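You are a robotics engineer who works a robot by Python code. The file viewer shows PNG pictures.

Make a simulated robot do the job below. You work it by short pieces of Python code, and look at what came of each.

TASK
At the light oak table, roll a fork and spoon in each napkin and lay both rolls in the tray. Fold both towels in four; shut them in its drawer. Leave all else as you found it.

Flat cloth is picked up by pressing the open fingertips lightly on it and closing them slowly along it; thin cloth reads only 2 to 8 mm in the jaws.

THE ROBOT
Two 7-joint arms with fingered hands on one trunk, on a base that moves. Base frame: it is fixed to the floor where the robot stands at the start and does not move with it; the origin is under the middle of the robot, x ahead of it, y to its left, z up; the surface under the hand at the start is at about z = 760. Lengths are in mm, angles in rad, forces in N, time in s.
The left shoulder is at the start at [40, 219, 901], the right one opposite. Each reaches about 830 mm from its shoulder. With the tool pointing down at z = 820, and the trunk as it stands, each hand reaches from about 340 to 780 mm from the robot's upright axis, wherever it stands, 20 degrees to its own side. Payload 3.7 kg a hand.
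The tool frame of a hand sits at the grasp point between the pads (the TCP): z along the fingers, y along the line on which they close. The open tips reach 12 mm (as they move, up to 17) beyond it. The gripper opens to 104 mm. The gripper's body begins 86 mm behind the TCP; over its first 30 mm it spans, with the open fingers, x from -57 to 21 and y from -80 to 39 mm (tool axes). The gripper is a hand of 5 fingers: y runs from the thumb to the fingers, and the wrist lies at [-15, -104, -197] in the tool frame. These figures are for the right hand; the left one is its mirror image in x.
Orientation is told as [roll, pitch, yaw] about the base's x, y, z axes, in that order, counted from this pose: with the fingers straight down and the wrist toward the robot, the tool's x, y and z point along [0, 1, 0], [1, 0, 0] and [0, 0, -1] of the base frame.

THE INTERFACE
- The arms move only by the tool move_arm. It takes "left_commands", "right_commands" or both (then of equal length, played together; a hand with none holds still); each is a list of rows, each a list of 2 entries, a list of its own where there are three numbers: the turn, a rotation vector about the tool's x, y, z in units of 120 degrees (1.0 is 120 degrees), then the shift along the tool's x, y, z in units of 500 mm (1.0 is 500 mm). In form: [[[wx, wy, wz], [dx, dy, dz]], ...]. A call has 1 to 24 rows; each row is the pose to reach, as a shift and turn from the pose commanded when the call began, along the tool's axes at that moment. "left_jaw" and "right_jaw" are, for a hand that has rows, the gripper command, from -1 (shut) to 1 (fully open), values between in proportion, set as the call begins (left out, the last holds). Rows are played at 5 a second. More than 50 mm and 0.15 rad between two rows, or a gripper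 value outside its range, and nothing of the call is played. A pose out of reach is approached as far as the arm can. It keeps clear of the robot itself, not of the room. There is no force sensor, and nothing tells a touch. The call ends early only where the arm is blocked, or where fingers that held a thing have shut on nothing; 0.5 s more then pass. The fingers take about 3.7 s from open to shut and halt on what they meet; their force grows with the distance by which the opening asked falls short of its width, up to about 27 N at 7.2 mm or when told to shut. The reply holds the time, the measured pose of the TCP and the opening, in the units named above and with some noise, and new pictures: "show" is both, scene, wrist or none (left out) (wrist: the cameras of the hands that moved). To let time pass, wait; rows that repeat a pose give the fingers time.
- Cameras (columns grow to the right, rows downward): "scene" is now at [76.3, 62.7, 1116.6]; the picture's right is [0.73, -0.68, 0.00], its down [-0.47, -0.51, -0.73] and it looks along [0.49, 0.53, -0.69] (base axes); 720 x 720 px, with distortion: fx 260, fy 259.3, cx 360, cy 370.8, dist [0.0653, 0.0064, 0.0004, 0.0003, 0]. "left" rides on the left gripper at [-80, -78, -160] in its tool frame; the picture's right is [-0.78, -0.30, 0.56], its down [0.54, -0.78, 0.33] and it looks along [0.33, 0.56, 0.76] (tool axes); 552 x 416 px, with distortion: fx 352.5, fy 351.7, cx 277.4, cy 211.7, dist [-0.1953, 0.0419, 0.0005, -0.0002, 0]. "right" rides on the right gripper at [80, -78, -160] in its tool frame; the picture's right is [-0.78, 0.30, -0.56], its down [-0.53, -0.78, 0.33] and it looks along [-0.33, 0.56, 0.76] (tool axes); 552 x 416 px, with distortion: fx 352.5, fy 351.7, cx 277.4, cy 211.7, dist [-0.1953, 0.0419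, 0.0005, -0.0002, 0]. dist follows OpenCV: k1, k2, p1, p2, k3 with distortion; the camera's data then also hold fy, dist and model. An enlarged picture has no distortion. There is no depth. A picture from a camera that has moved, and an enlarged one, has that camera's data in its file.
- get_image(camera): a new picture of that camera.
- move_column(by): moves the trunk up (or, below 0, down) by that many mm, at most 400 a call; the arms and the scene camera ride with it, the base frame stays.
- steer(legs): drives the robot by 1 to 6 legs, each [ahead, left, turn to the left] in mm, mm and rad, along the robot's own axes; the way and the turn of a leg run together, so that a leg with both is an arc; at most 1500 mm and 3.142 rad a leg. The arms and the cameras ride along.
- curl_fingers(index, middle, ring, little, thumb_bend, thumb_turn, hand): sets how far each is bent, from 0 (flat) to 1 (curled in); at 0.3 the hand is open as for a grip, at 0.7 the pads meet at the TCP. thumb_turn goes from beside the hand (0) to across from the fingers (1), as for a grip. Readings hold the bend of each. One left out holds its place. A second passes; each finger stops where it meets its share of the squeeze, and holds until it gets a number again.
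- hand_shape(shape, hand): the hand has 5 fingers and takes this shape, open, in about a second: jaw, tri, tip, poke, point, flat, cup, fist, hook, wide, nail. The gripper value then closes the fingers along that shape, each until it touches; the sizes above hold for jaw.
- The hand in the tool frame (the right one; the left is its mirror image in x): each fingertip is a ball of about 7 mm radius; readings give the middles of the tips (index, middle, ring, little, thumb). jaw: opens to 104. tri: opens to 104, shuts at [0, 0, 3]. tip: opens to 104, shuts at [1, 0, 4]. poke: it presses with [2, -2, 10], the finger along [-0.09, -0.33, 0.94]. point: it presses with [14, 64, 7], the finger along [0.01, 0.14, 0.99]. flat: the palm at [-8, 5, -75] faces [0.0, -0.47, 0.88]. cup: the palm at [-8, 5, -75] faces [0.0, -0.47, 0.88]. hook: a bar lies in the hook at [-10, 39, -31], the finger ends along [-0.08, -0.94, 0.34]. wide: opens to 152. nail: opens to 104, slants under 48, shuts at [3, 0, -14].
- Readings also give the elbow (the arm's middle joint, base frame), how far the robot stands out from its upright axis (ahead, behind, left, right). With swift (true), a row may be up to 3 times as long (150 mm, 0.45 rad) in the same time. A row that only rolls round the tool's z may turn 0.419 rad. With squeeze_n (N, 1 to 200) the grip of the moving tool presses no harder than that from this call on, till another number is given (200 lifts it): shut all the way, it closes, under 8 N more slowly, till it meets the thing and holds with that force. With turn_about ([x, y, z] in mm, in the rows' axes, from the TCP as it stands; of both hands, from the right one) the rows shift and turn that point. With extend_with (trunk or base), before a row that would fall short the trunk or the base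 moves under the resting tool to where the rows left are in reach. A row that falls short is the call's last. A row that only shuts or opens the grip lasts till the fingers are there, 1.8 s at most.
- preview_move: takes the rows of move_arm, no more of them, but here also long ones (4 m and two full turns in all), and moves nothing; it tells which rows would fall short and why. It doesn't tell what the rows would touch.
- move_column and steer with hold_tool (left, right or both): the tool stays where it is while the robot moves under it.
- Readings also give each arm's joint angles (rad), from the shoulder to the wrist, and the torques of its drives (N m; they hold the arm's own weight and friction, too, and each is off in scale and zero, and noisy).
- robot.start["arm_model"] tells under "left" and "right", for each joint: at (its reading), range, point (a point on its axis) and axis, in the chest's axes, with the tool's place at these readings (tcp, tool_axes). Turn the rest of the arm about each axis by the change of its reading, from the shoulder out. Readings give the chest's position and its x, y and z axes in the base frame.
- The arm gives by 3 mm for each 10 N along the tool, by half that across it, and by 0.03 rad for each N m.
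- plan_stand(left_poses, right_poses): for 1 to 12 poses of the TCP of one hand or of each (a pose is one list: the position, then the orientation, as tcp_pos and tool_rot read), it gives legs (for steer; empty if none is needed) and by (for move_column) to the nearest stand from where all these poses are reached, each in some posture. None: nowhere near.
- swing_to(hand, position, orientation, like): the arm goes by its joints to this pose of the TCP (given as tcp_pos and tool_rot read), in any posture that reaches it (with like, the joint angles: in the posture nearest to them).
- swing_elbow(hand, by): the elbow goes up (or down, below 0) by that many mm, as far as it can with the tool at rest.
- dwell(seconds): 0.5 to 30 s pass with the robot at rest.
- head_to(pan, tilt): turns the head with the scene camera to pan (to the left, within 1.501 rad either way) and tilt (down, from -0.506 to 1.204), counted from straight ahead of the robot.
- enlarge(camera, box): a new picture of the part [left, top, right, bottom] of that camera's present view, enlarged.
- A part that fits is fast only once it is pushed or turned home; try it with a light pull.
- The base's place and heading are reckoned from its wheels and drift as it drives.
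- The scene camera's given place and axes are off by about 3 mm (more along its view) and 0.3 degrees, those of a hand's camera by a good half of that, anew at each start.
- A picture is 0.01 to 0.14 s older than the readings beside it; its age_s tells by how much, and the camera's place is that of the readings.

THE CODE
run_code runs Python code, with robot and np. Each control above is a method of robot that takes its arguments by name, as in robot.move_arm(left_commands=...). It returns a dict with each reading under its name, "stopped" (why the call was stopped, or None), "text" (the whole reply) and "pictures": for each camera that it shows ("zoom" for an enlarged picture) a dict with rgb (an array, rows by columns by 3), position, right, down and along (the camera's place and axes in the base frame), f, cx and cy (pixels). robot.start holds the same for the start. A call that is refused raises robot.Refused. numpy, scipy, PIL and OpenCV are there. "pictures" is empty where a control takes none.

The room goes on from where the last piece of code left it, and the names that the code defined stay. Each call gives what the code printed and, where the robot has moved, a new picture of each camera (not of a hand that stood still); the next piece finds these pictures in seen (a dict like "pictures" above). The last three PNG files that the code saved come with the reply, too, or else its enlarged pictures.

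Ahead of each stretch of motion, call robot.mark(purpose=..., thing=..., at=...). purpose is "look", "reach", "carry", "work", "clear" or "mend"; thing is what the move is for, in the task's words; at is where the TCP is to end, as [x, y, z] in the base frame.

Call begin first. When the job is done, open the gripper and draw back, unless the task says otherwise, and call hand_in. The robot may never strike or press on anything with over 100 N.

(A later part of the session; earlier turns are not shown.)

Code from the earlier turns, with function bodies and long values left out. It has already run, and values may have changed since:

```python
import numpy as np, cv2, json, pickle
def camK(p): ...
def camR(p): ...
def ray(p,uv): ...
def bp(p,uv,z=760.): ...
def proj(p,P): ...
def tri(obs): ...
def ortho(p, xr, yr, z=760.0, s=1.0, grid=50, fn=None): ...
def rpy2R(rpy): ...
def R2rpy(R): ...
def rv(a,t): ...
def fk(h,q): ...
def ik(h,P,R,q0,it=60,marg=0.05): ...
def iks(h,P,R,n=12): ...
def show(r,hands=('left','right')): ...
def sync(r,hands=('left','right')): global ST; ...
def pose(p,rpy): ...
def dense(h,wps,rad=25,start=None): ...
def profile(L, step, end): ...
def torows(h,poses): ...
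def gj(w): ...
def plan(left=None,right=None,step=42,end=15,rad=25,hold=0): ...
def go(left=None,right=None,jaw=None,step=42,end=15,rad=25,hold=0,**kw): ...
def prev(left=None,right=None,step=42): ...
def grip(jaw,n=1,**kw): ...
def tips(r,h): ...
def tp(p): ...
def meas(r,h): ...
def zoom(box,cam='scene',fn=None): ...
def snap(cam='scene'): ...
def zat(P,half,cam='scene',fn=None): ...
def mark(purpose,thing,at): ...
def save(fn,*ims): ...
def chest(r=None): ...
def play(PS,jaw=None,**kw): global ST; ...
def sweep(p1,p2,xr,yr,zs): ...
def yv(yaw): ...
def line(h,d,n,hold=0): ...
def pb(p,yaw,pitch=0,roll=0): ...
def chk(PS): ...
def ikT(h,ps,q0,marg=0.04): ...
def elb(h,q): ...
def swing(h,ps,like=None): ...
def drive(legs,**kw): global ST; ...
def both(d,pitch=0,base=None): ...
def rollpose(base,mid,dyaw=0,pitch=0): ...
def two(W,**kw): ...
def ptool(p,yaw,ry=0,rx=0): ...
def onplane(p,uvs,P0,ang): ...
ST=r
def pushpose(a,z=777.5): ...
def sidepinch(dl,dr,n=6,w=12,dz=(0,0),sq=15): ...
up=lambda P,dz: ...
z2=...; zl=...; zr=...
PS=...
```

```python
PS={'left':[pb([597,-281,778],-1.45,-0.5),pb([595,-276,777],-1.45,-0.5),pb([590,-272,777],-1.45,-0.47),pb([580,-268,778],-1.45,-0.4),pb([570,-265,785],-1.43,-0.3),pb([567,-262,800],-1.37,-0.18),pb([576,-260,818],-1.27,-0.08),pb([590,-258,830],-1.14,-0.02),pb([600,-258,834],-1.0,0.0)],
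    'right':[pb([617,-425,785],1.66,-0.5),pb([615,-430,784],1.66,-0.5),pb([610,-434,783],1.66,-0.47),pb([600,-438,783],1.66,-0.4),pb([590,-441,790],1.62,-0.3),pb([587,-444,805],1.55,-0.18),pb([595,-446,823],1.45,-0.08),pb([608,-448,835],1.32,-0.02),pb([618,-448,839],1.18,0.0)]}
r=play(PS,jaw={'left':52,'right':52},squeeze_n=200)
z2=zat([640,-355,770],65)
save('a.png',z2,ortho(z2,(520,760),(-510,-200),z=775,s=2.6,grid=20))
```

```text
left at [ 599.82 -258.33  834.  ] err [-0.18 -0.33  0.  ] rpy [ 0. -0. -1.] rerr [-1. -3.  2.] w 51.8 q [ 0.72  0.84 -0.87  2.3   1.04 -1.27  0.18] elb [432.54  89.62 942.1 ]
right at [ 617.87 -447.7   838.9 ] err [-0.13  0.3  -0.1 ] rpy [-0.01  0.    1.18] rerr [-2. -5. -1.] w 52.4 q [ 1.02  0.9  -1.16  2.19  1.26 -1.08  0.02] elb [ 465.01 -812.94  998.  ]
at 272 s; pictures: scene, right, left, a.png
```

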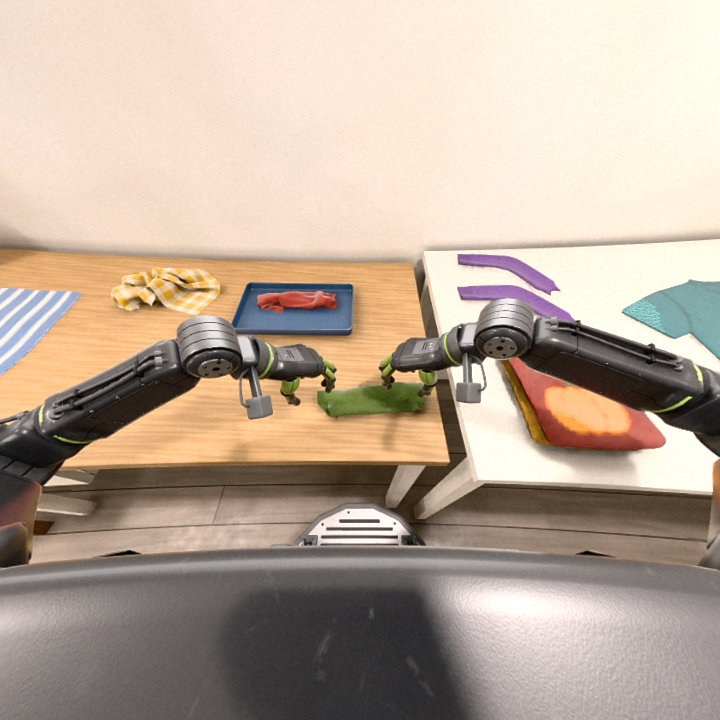

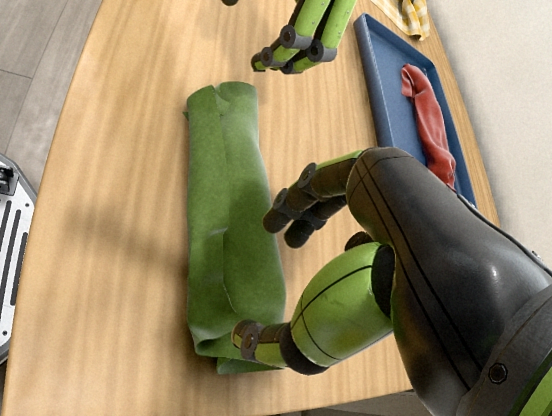

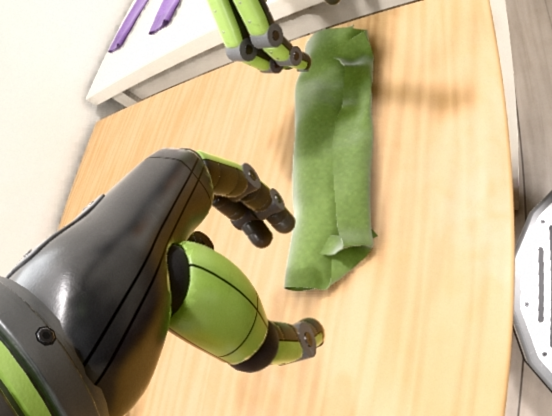

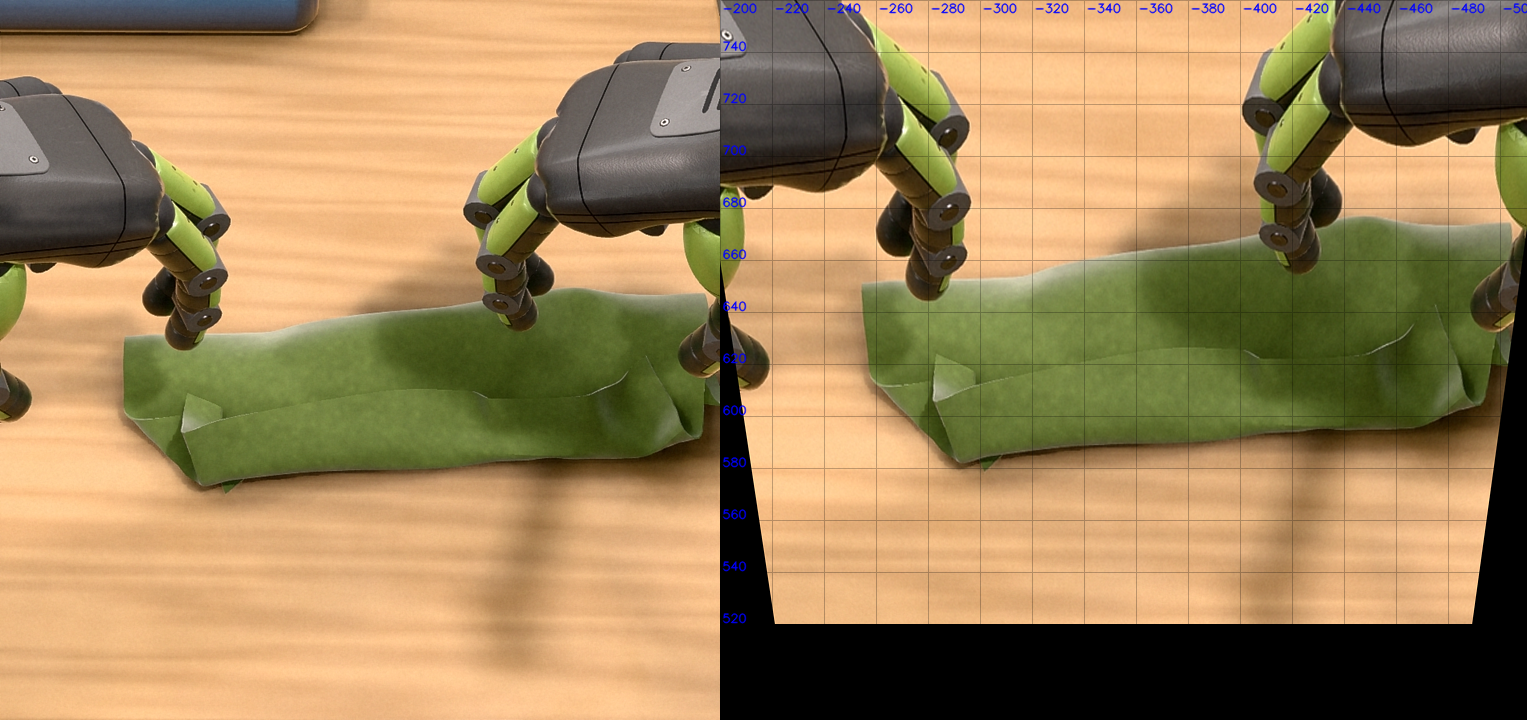

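```python
zr1=zoom([150,60,330,240],'right');zr2=zoom([140,220,340,400],'right')
zl1=zoom([260,170,420,310],'left');zl2=zoom([260,10,420,170],'left')
save('a.png',zl1,zl2);save('b.png',zr1,zr2)
```

```text
at 272 s; pictures: a.png, b.png
```

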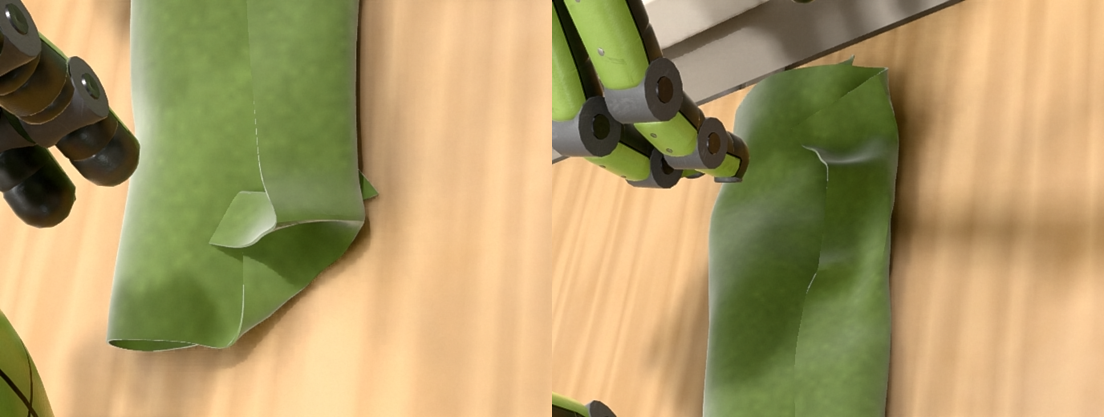

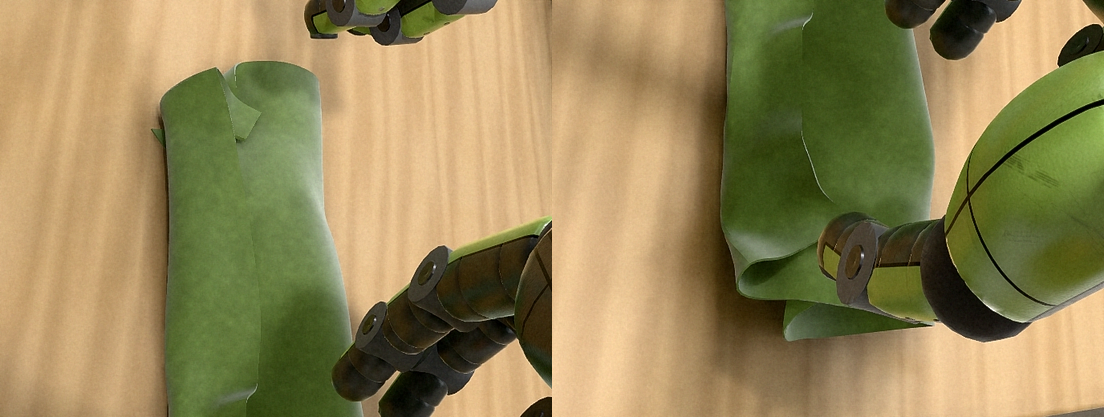

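```python
# left ear: crest (A) and corner (B); right ear crest (C); middle kink (D)
print('A l-r',tri([(zl1,(275,226)),(zr1,(218,68))]),'A s-r',tri([(z2,(183,431)),(zr1,(218,68))]))
print('B l-r',tri([(zl1,(210,244)),(zr1,(261,113))]),'B s-r',tri([(z2,(186,394)),(zr1,(261,113))]))
print('tail corner',tri([(zl1,(364,222)),(zr1,(161,104))]),tri([(z2,(201,486)),(zr1,(161,104))]))
print('D l-r',tri([(zl2,(264,272)),(zr2,(259,17))]),'D s-r',tri([(z2,(484,395)),(zr2,(259,17))]))
print('C l-r',tri([(zl2,(253,146)),(zr2,(280,203))]),'C s-r',tri([(z2,(629,371)),(zr2,(280,203))]), tri([(z2,(615,384)),(zr2,(257,163))]), tri([(zl2,(275,163)),(zr2,(257,163))]))
print('left end far',tri([(zl1,(109,341)),(zr1,(312,70))]),tri([(z2,(125,337)),(zr1,(312,70))]))
print('under corner',tri([(zl1,(379,196)),(zr1,(152,130))]),tri([(z2,(226,492)),(zr1,(152,130))]))
```

```text
A l-r (array([ 591.22, -286.31,  792.2 ]), [3.160502489676327, 3.1605024896762814]) A s-r (array([ 595.25, -285.56,  793.69]), [1.165120676230041, 1.1651206762300728])
B l-r (array([ 615.84, -284.85,  777.14]), [3.360143604297372, 3.360143604297547]) B s-r (array([ 620.46, -283.21,  777.86]), [1.133787664310809, 1.1337876643108384])
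tail corner (array([ 578.47, -293.09,  771.21]), [2.9859054532525304, 2.9859054532524474]) (array([ 582.53, -291.56,  771.38]), [0.9980991633700531, 0.9980991633702495])
D l-r (array([ 612.35, -403.31,  784.52]), [4.9101397089327845, 4.910139708932644]) D s-r (array([ 614.95, -404.56,  790.53]), [0.06393660736467266, 0.06393660736467567])
C l-r (array([ 623.98, -462.91,  783.  ]), [3.7079034833354703, 3.7079034833354534]) C s-r (array([ 624.08, -463.48,  792.72]), [0.9497232796176183, 0.9497232796174154]) (array([ 609.4 , -454.48,  807.15]), [1.449949336649267, 1.4499493366491667]) (array([ 614.33, -451.28,  783.4 ]), [4.6026785359612, 4.602678535961124])
left end far (array([ 636.5 , -257.48,  782.83]), [2.523005881851375, 2.5230058818514554]) (array([ 641.12, -256.97,  785.42]), [2.7835501444117168, 2.7835501444116755])
under corner (array([ 577.75, -301.18,  765.3 ]), [3.1124648663888332, 3.1124648663889727]) (array([ 581.48, -301.4 ,  767.72]), [1.202290453127389, 1.2022904531276282])
at 272 s; pictures: none, as the robot has not moved
```

```python
def bytip(P,tip,R): return (np.array(P,float)-R@np.array(tip,float),R)
RL=pb([0,0,0],-0.15,-0.38,-0.22)[1];RR=pb([0,0,0],0.36,-0.38,0.22)[1];th=[0,-45,2.3]
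Lw=[bytip(p,th,RL) for p in ([626,-302,815],[625,-302,781],[600,-305,778],[575,-307,769.5],[545,-310,767.5])]
Rw=[bytip(p,th,RR) for p in ([643,-446,825],[642,-446,796.5],[618,-448,789],[590,-451,775.5],[555,-455,773])]
mark('reach','napkin',Rw[1][0])
PS=plan(left=Lw[:2],right=Rw[:2],step=30,end=6,rad=14)
print(len(PS['left']))
if chk(PS):
    r=play(PS,jaw={'left':74,'right':74})
    print(tips(ST,'left')[[0,1,4]],tips(ST,'right')[[0,1,4]])
    zr=zoom([60,130,400,416],'right');zl=zoom([150,130,490,416],'left')
    save('b.png',zl,zr)
```

```text
14
left at [ 666.36 -304.26  801.8 ] err [0.89 0.23 1.14] rpy [-0.18 -0.4  -0.07] rerr [-1.  1.  3.] w 73.1 q [ 0.3   0.5  -0.89  2.27 -0.2  -1.28  1.04] elb [373.69   0.96 833.2 ]
right at [ 680.76 -433.54  818.1 ] err [0.51 0.87 0.81] rpy [ 0.08 -0.43  0.3 ] rerr [-1.  1. -3.] w 73.9 q [ 0.53  0.77 -1.02  2.29  0.02 -1.11  1.07] elb [ 412.64 -782.54  900.  ]
[[ 707.19 -316.02  816.81]
 [ 710.28 -299.41  813.47]
 [ 626.24 -301.93  781.8 ]] [[ 718.51 -412.92  833.71]
 [ 723.77 -429.28  831.46]
 [ 642.11 -445.01  797.09]]
at 276 s; pictures: scene, right, left, b.png
```

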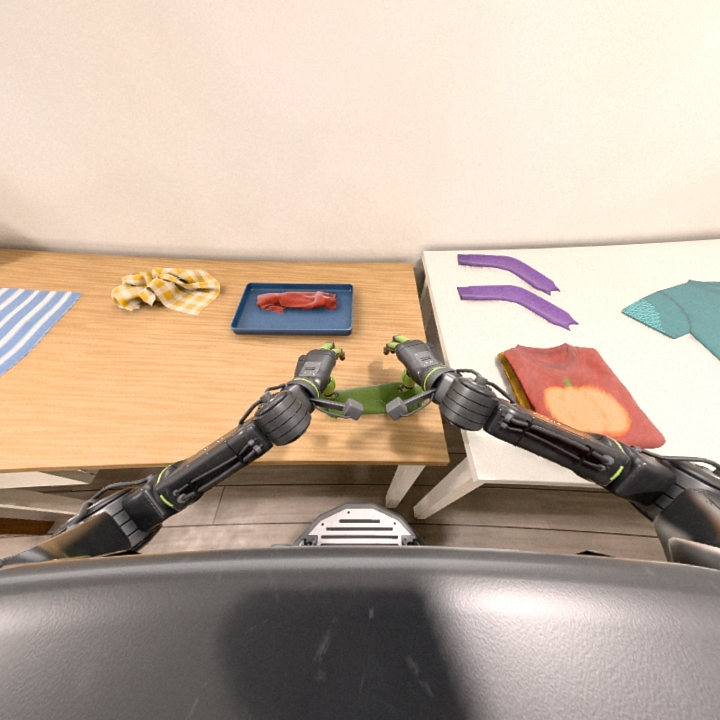

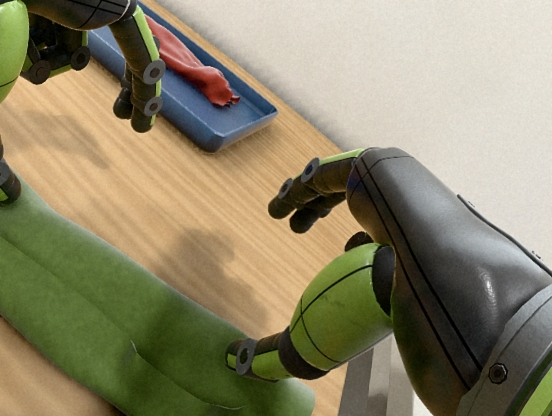

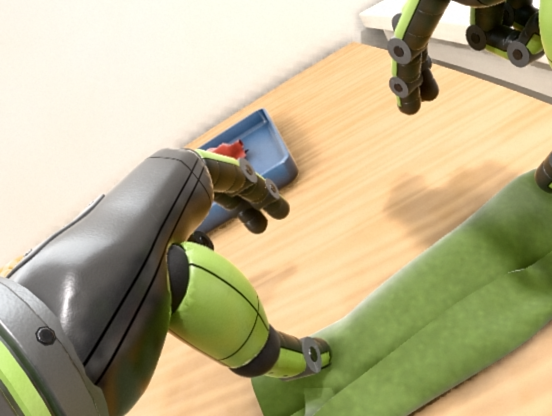

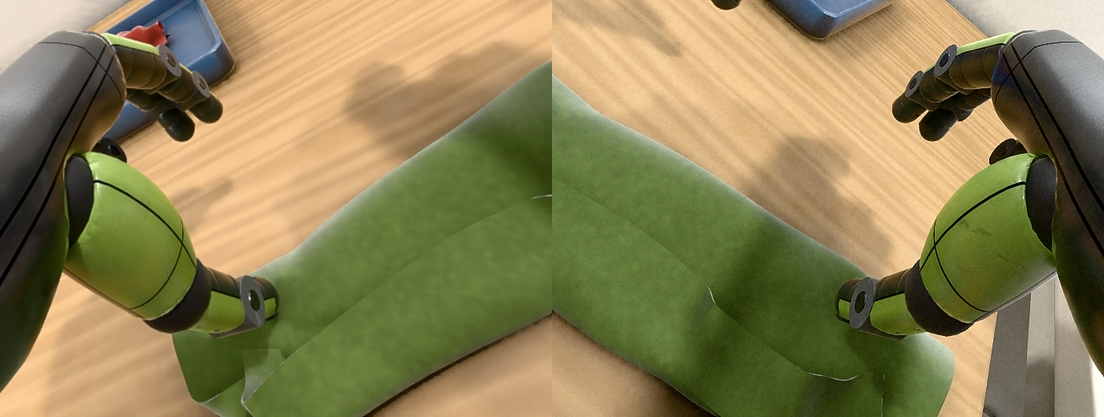

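```python
Lw=[bytip(p,th,RL) for p in ([618,-303,782.5],[600,-305,779],[575,-307,770],[545,-310,767.5])]
Rw=[bytip(p,th,RR) for p in ([634,-447,797.5],[616,-448,791],[590,-451,776],[555,-455,773])]
mark('work','napkin',Rw[-1][0])
PS=plan(left=Lw,right=Rw,step=12,end=8,rad=10)
print(len(PS['left']))
if chk(PS):
    r=play(PS)
    print(tips(ST,'left')[[0,1,4]],tips(ST,'right')[[0,1,4]])
    zr=zoom([0,100,400,416],'right');zl=zoom([150,100,552,416],'left')
    save('b.png',zl,zr)
```

```text
9
left at [ 584.76 -312.86  789.2 ] err [-0.7  -0.37  2.04] rpy [-0.18 -0.4  -0.07] rerr [-5.  2.  2.] w 73.6 q [ 0.11  0.51 -1.01  2.42 -0.45 -1.34  1.09] elb [317.58   3.42 820.  ]
right at [ 593.27 -443.12  794.7 ] err [0.01 0.28 0.91] rpy [ 0.08 -0.43  0.29] rerr [-0. -0. -5.] w 73.9 q [ 0.29  0.86 -1.09  2.48 -0.28 -1.15  1.17] elb [ 353.24 -804.16  892.9 ]
[[ 625.59 -324.59  804.24]
 [ 628.69 -307.99  800.84]
 [ 546.07 -311.09  768.58]] [[ 631.05 -422.59  810.35]
 [ 636.27 -438.96  808.11]
 [ 554.62 -454.51  773.65]]
at 279 s; pictures: scene, right, left, b.png
```

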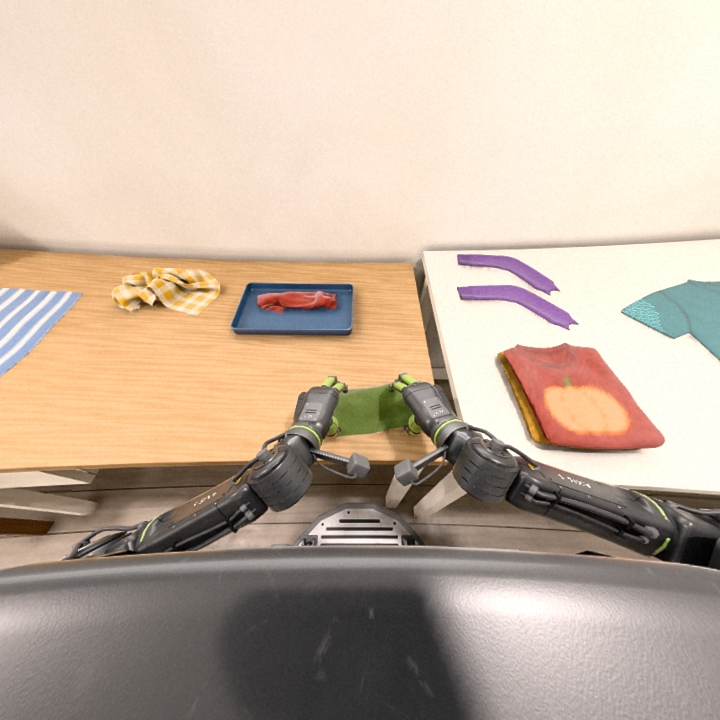

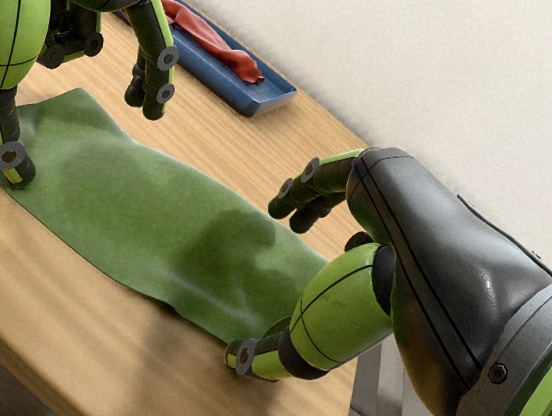

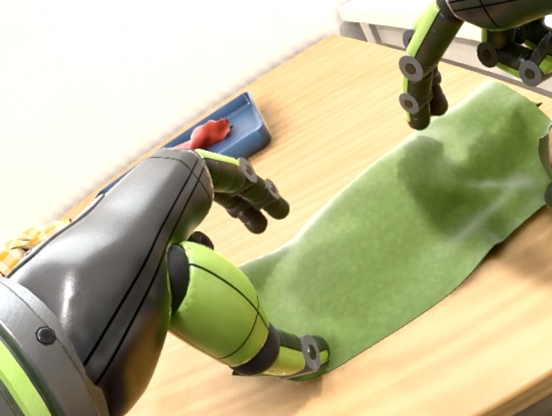

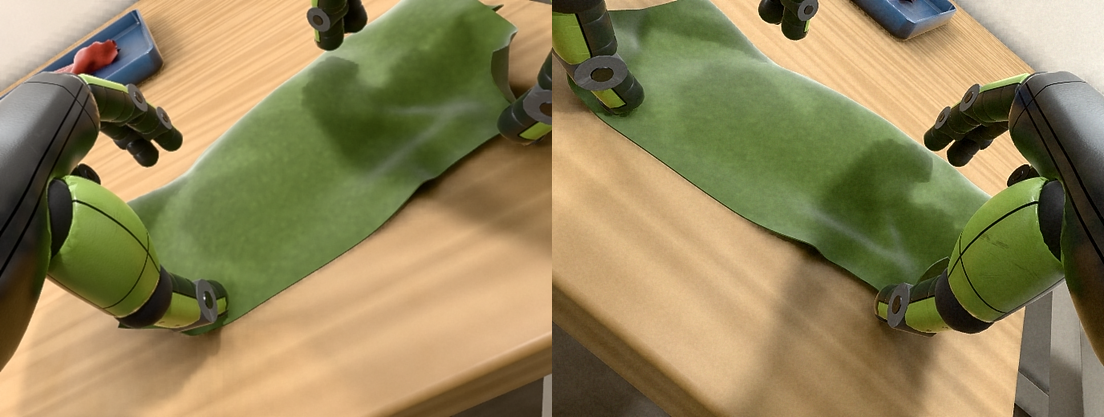

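```python
pl=snap('left');pr=snap('right')
print('far side (left cam)',bp(pl,[(245,265),(298,235),(360,178),(410,133),(495,82)],775))
print('far side (right cam)',bp(pr,[(80,88),(130,140),(200,172),(265,212),(325,258)],780))
mark('reach','roll',[636,-436,815])
PS=plan(left=[pb([585,-313,802],-0.15,-0.33,-0.22),pb([620,-322,812],-0.125,0.03,-0.22)],right=[pb([594,-443,808],0.36,-0.33,0.22),pb([636,-436,818],0.345,0.03,0.22)],step=16,end=8)
if chk(PS):
    r=play(PS)
    zr=zoom([0,100,420,416],'right');zl=zoom([130,100,552,416],'left')
    z2=zat([620,-375,770],65)
    save('a.png',z2,ortho(z2,(510,750),(-530,-220),z=775,s=2.6,grid=20));save('b.png',zl,zr)
```

```text
far side (left cam) [[ 630.84 -282.61  775.  ]
 [ 630.82 -325.09  775.  ]
 [ 652.46 -381.86  775.  ]
 [ 670.62 -433.77  775.  ]
 [ 672.33 -516.46  775.  ]]
far side (right cam) [[ 634.63 -256.3   780.  ]
 [ 627.27 -316.77  780.  ]
 [ 653.78 -363.11  780.  ]
 [ 669.7  -417.42  780.  ]
 [ 674.61 -475.75  780.  ]]
left at [ 620.62 -322.15  811.8 ] err [ 0.62 -0.15 -0.2 ] rpy [-0.22 -0.   -0.12] rerr [ 1. -4.  5.] w 72.2 q [ 0.42  0.36 -0.76  2.29  0.27 -1.69  0.92] elb [412.7  -38.97 831.9 ]
right at [ 636.09 -435.93  817.8 ] err [ 0.09  0.07 -0.2 ] rpy [ 0.21 -0.05  0.35] rerr [-0. -6.  4.] w 73.9 q [ 0.68  0.79 -0.96  2.29  0.63 -1.27  0.96] elb [ 438.12 -788.75  926.1 ]
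at 282 s; pictures: scene, right, left, a.png, b.png
```

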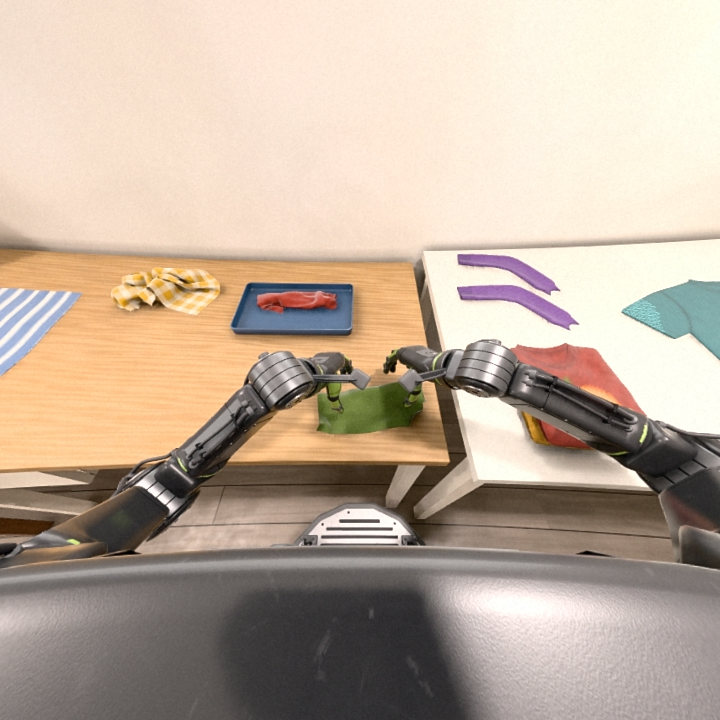

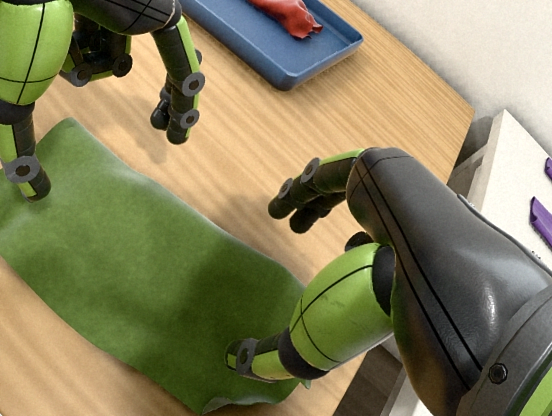

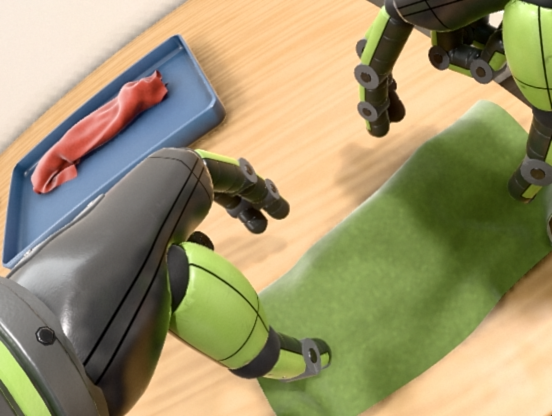

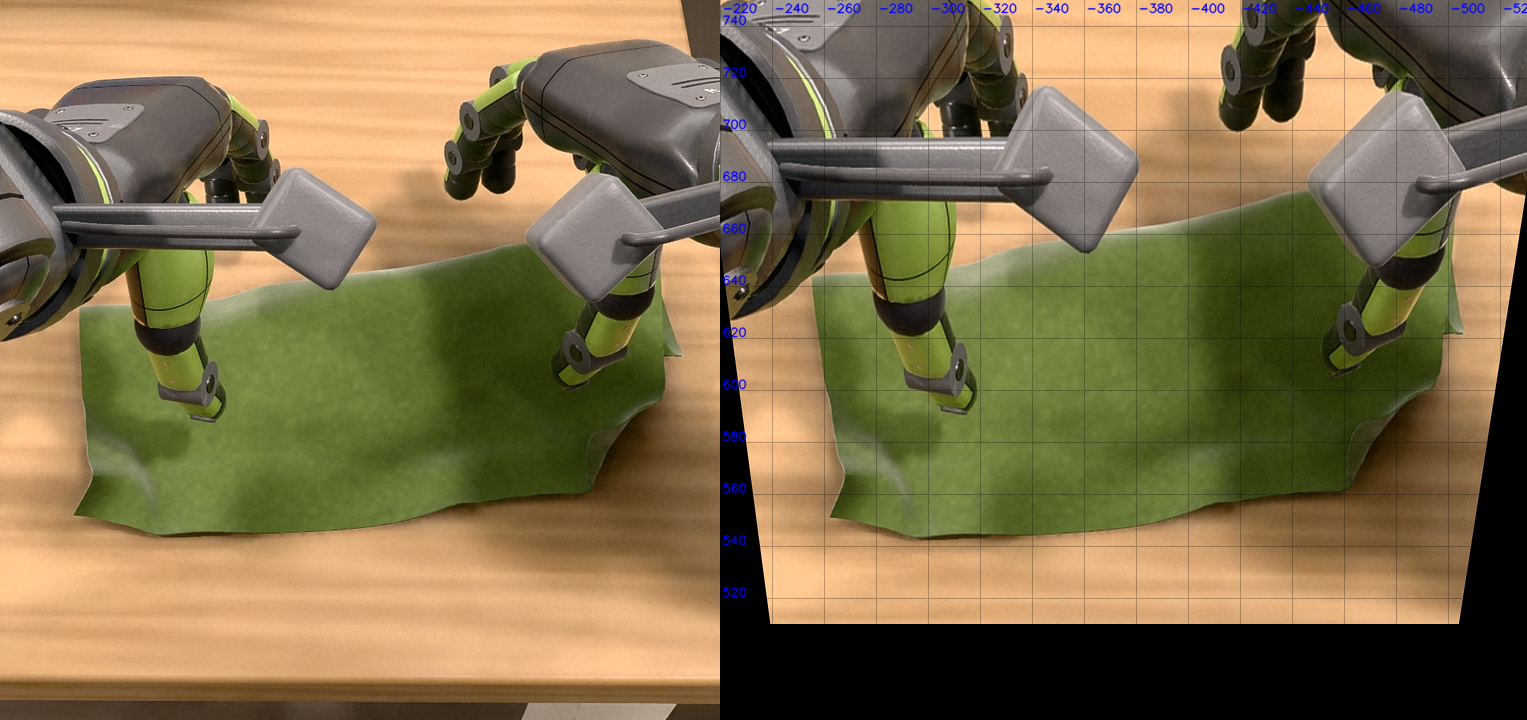

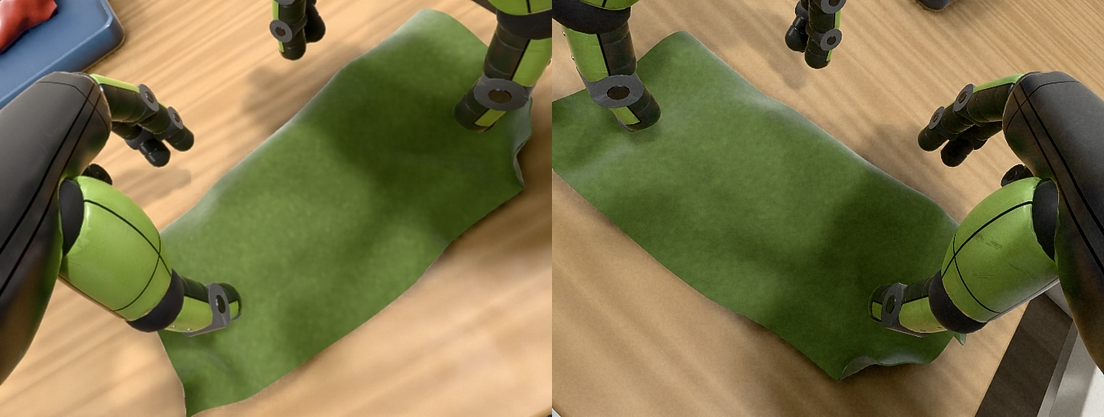

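```python
mark('reach','roll',[642,-438,777])
PS=plan(left=[pb([616,-324,795],-0.11,0.05,-0.22),pb([616,-324,772],-0.11,0.05,-0.22)],right=[pb([642,-438,800],0.36,0.05,0.22),pb([642,-438,777.5],0.36,0.05,0.22)],step=12,end=5,rad=8)
if chk(PS):
    r=play(PS,jaw={'left':54,'right':66})
    print(tips(ST,'left')[[0,1,4]],tips(ST,'right')[[0,1,4]])
    zr=zoom([0,100,420,416],'right');zl=zoom([130,100,552,416],'left')
    z2=zat([620,-375,770],65)
    save('a.png',z2);save('b.png',zl,zr)
```

```text
left at [ 616.46 -323.69  773.6 ] err [0.46 0.31 1.6 ] rpy [-0.22  0.02 -0.12] rerr [ 0. -2.  3.] w 53.8 q [ 0.34  0.38 -0.79  2.24  0.22 -1.58  0.92] elb [390.1  -33.77 824.1 ]
right at [ 641.51 -437.6   777.9 ] err [-0.49  0.4   0.4 ] rpy [ 0.23 -0.03  0.36] rerr [ 1.  1. -1.] w 66.1 q [ 0.61  0.79 -0.99  2.2   0.6  -1.16  0.9 ] elb [ 426.07 -788.27  916.  ]
[[ 649.27 -336.32  770.72]
 [ 651.29 -319.9   767.25]
 [ 580.72 -319.79  771.61]] [[ 676.22 -414.19  777.37]
 [ 681.31 -430.49  773.84]
 [ 603.67 -451.13  773.53]]
at 284 s; pictures: scene, right, left, a.png, b.png
```

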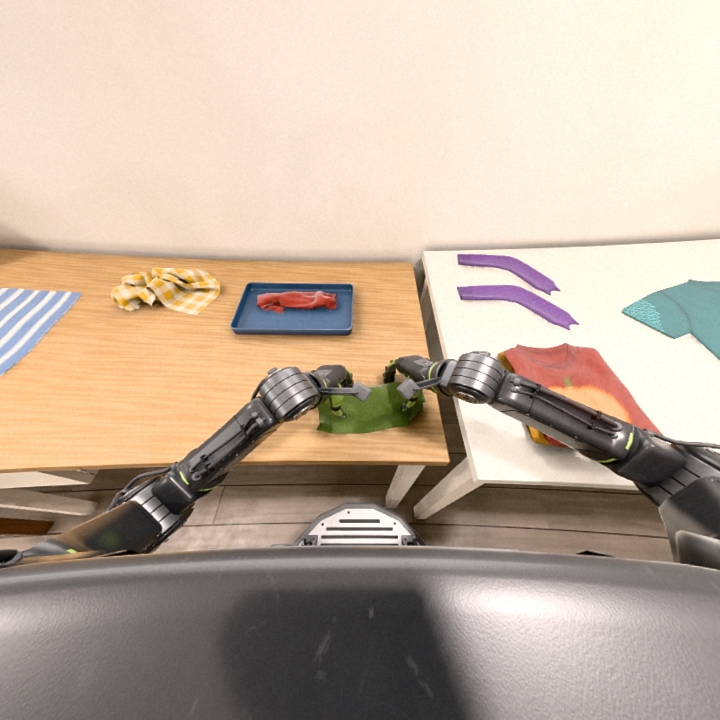

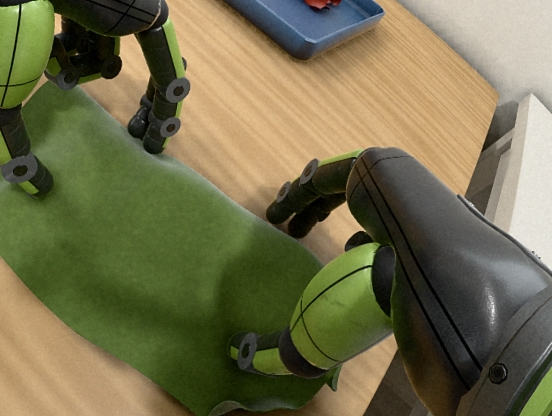

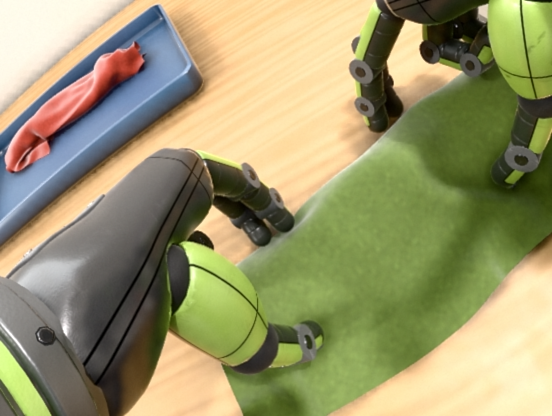

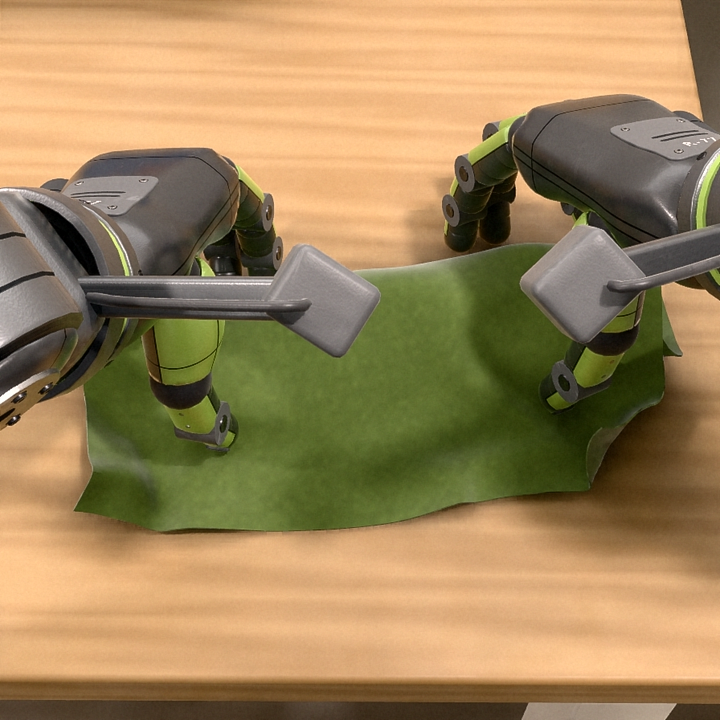

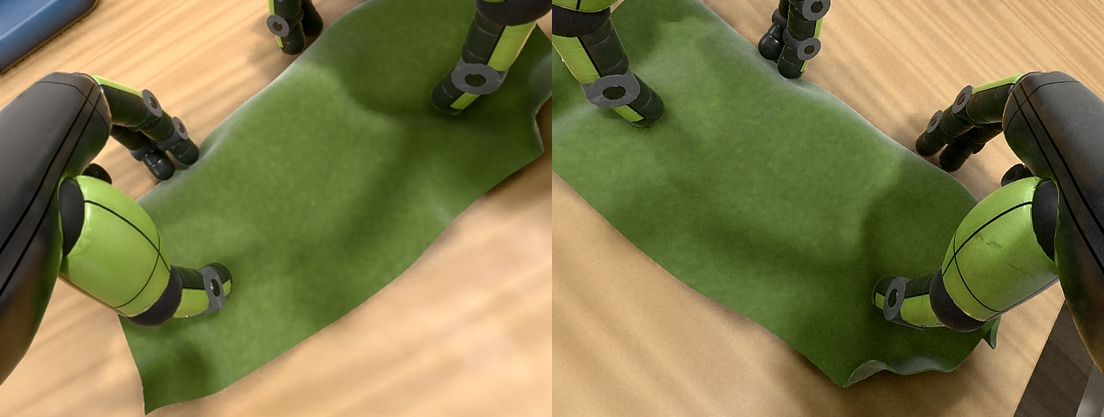

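```python
mark('work','roll',[642,-438,776])
PS={'left':line('left',[2,0,0],3,hold=5),'right':line('right',[0,0,-1.5],1,hold=7)}
r=play(PS,jaw={'left':0,'right':0},squeeze_n=16)
print(tips(ST,'left')[[0,1,4]],tips(ST,'right')[[0,1,4]])
zr=zoom([0,100,420,416],'right');zl=zoom([130,100,552,416],'left')
z2=zat([620,-375,770],65)
save('a.png',z2);save('b.png',zl,zr)
```

```text
left at [ 618.66 -323.9   775.3 ] err [0.66 0.1  3.3 ] rpy [-0.23  0.02 -0.11] rerr [-3. -1.  3.] w 1.1 q [ 0.35  0.37 -0.79  2.23  0.23 -1.58  0.92] elb [391.99 -34.03 824.  ]
right at [ 641.95 -436.65  777.2 ] err [-0.05  1.35  1.2 ] rpy [ 0.23 -0.03  0.36] rerr [ 1.  1. -3.] w 25.2 q [ 0.61  0.79 -0.99  2.2   0.6  -1.16  0.9 ] elb [ 426.31 -787.29  915.  ]
[[ 624.43 -334.31  772.35]
 [ 627.01 -316.62  769.23]
 [ 606.82 -323.63  771.72]] [[ 653.98 -420.47  775.71]
 [ 657.26 -438.17  771.04]
 [ 610.75 -447.05  772.15]]
at 286 s; pictures: scene, right, left, a.png, b.png
```

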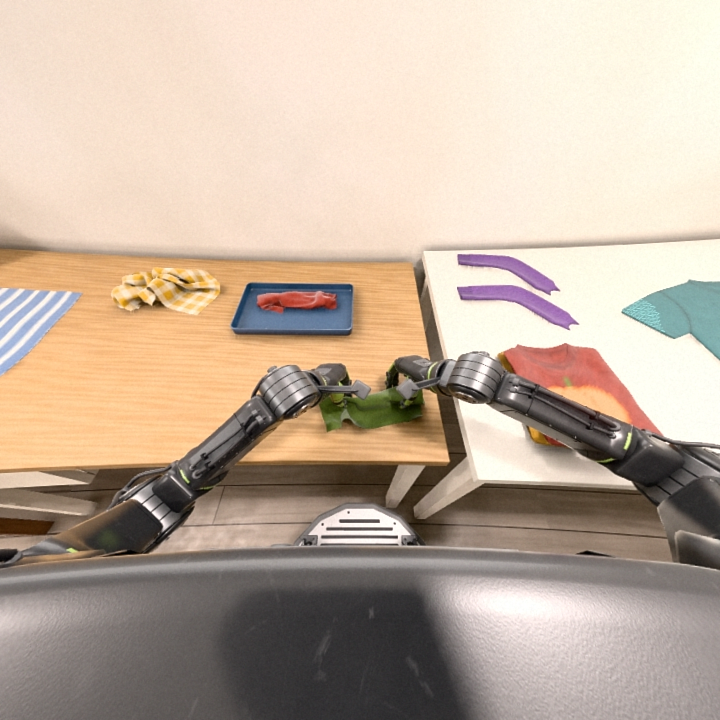

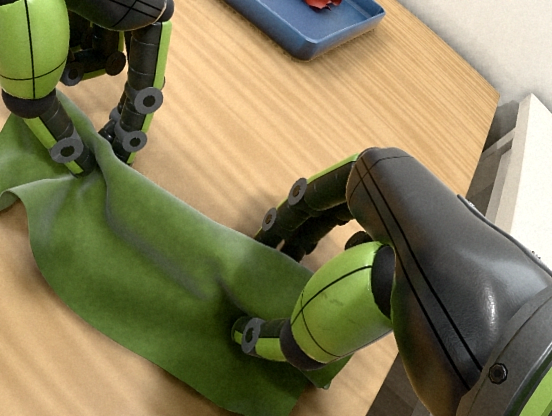

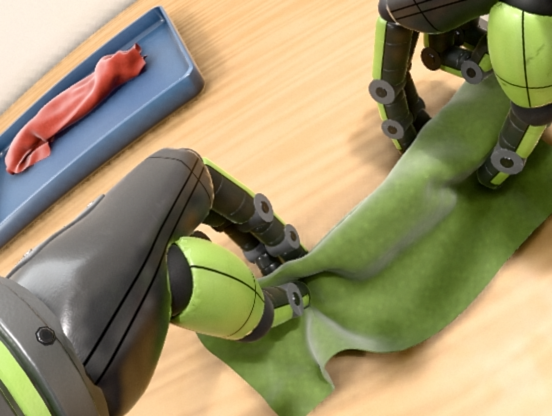

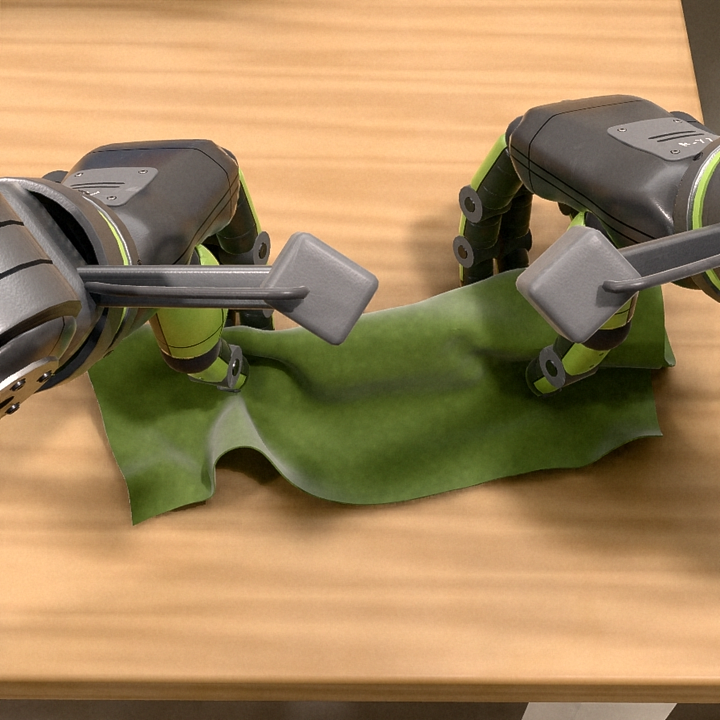

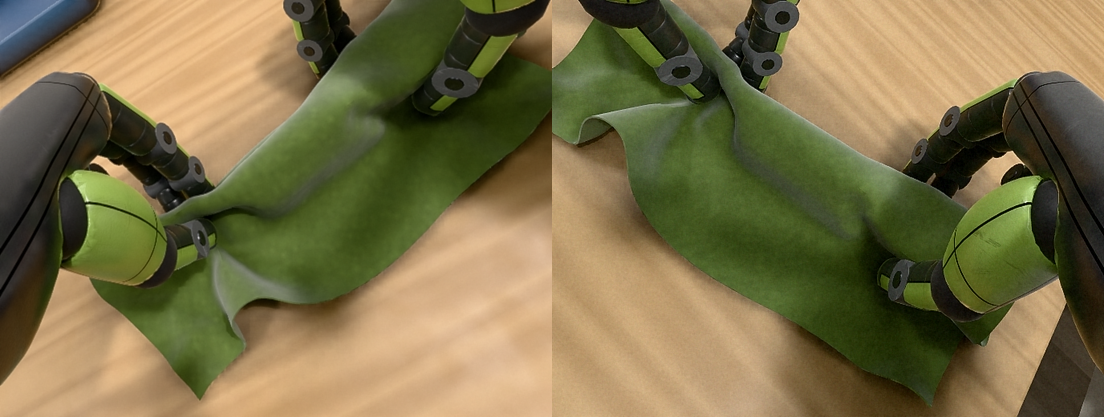

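```python
mark('carry','roll',[642,-438,812])
PS={'left':line('left',[0,0,38],4),'right':line('right',[0,0,34],4)}
r=play(PS)
zr=zoom([0,0,420,316],'right');zl=zoom([130,50,552,366],'left')
z2=zat([620,-375,790],65)
save('a.png',z2);save('b.png',zl,zr)
```

```text
left at [ 618.02 -323.4   809.8 ] err [ 0.02  0.6  -0.2 ] rpy [-0.22  0.02 -0.12] rerr [1. 0. 3.] w 0.0 q [ 0.43  0.35 -0.76  2.29  0.28 -1.71  0.93] elb [415.11 -41.23 831.1 ]
right at [ 641.75 -436.62  810.2 ] err [-0.25  1.38  0.2 ] rpy [ 0.22 -0.03  0.36] rerr [-1.  1. -1.] w 14.6 q [ 0.69  0.8  -0.97  2.25  0.67 -1.24  0.93] elb [ 440.2  -789.05  929.  ]
at 287 s; pictures: scene, right, left, a.png, b.png
```

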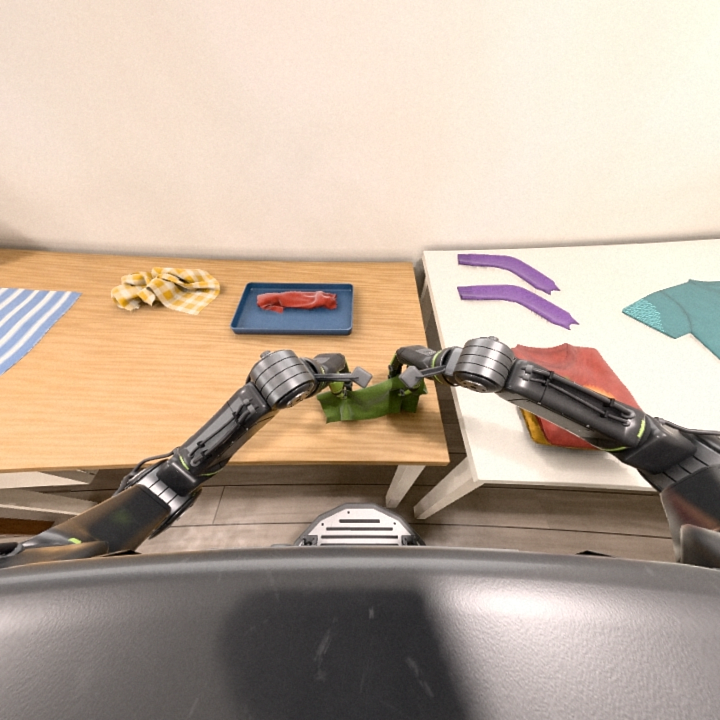

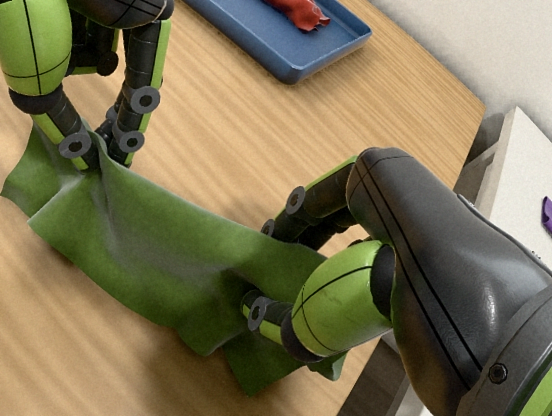

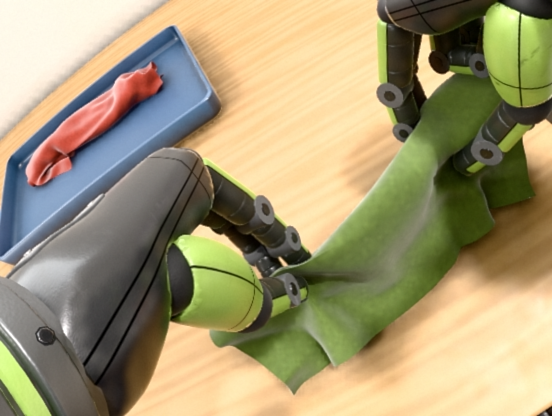

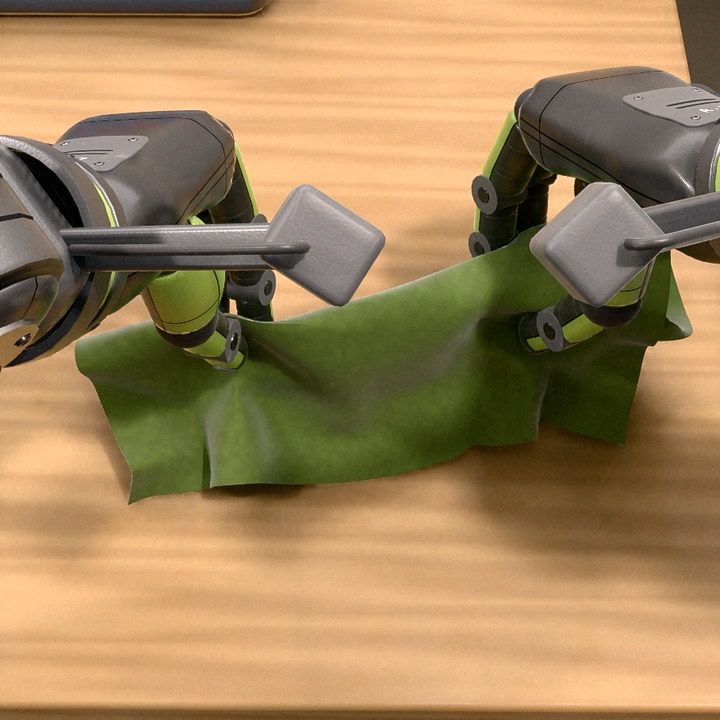

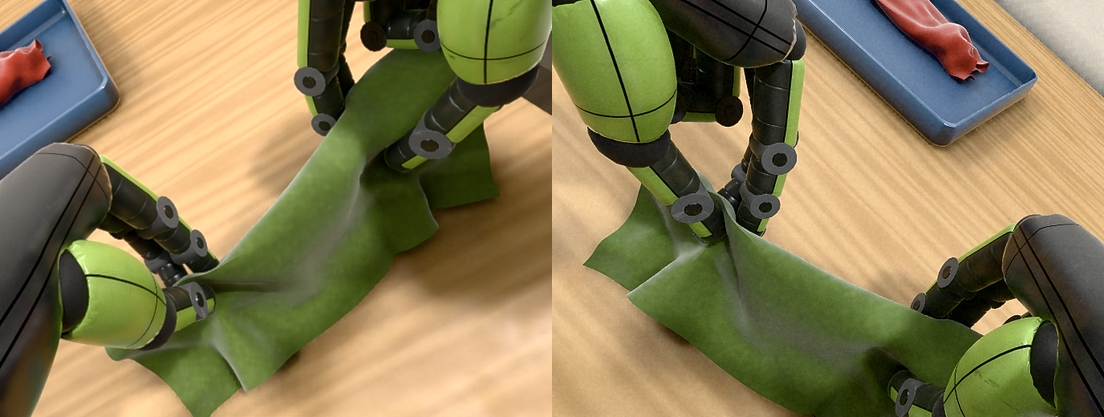

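```python
mark('carry','roll',[642,-438,848])
PS={'left':line('left',[0,0,62],5),'right':line('right',[0,0,36],5)}
r=play(PS)
zr=zoom([0,0,420,316],'right');zl=zoom([130,50,552,366],'left')
z2=zat([620,-375,820],70)
save('a.png',z2);save('b.png',zl,zr)
```

```text
left at [ 618.84 -324.03  871.5 ] err [ 0.84 -0.03 -0.5 ] rpy [-0.22  0.02 -0.12] rerr [1. 0. 3.] w 0.0 q [ 0.57  0.26 -0.7   2.34  0.39 -1.93  0.95] elb [457.33 -65.56 849.  ]
right at [ 642.08 -437.17  846.8 ] err [0.08 0.83 0.8 ] rpy [ 0.23 -0.03  0.36] rerr [ 1.  1. -1.] w 0.0 q [ 0.77  0.79 -0.93  2.29  0.76 -1.33  0.94] elb [ 454.38 -788.02  941.  ]
at 289 s; pictures: scene, right, left, a.png, b.png
```

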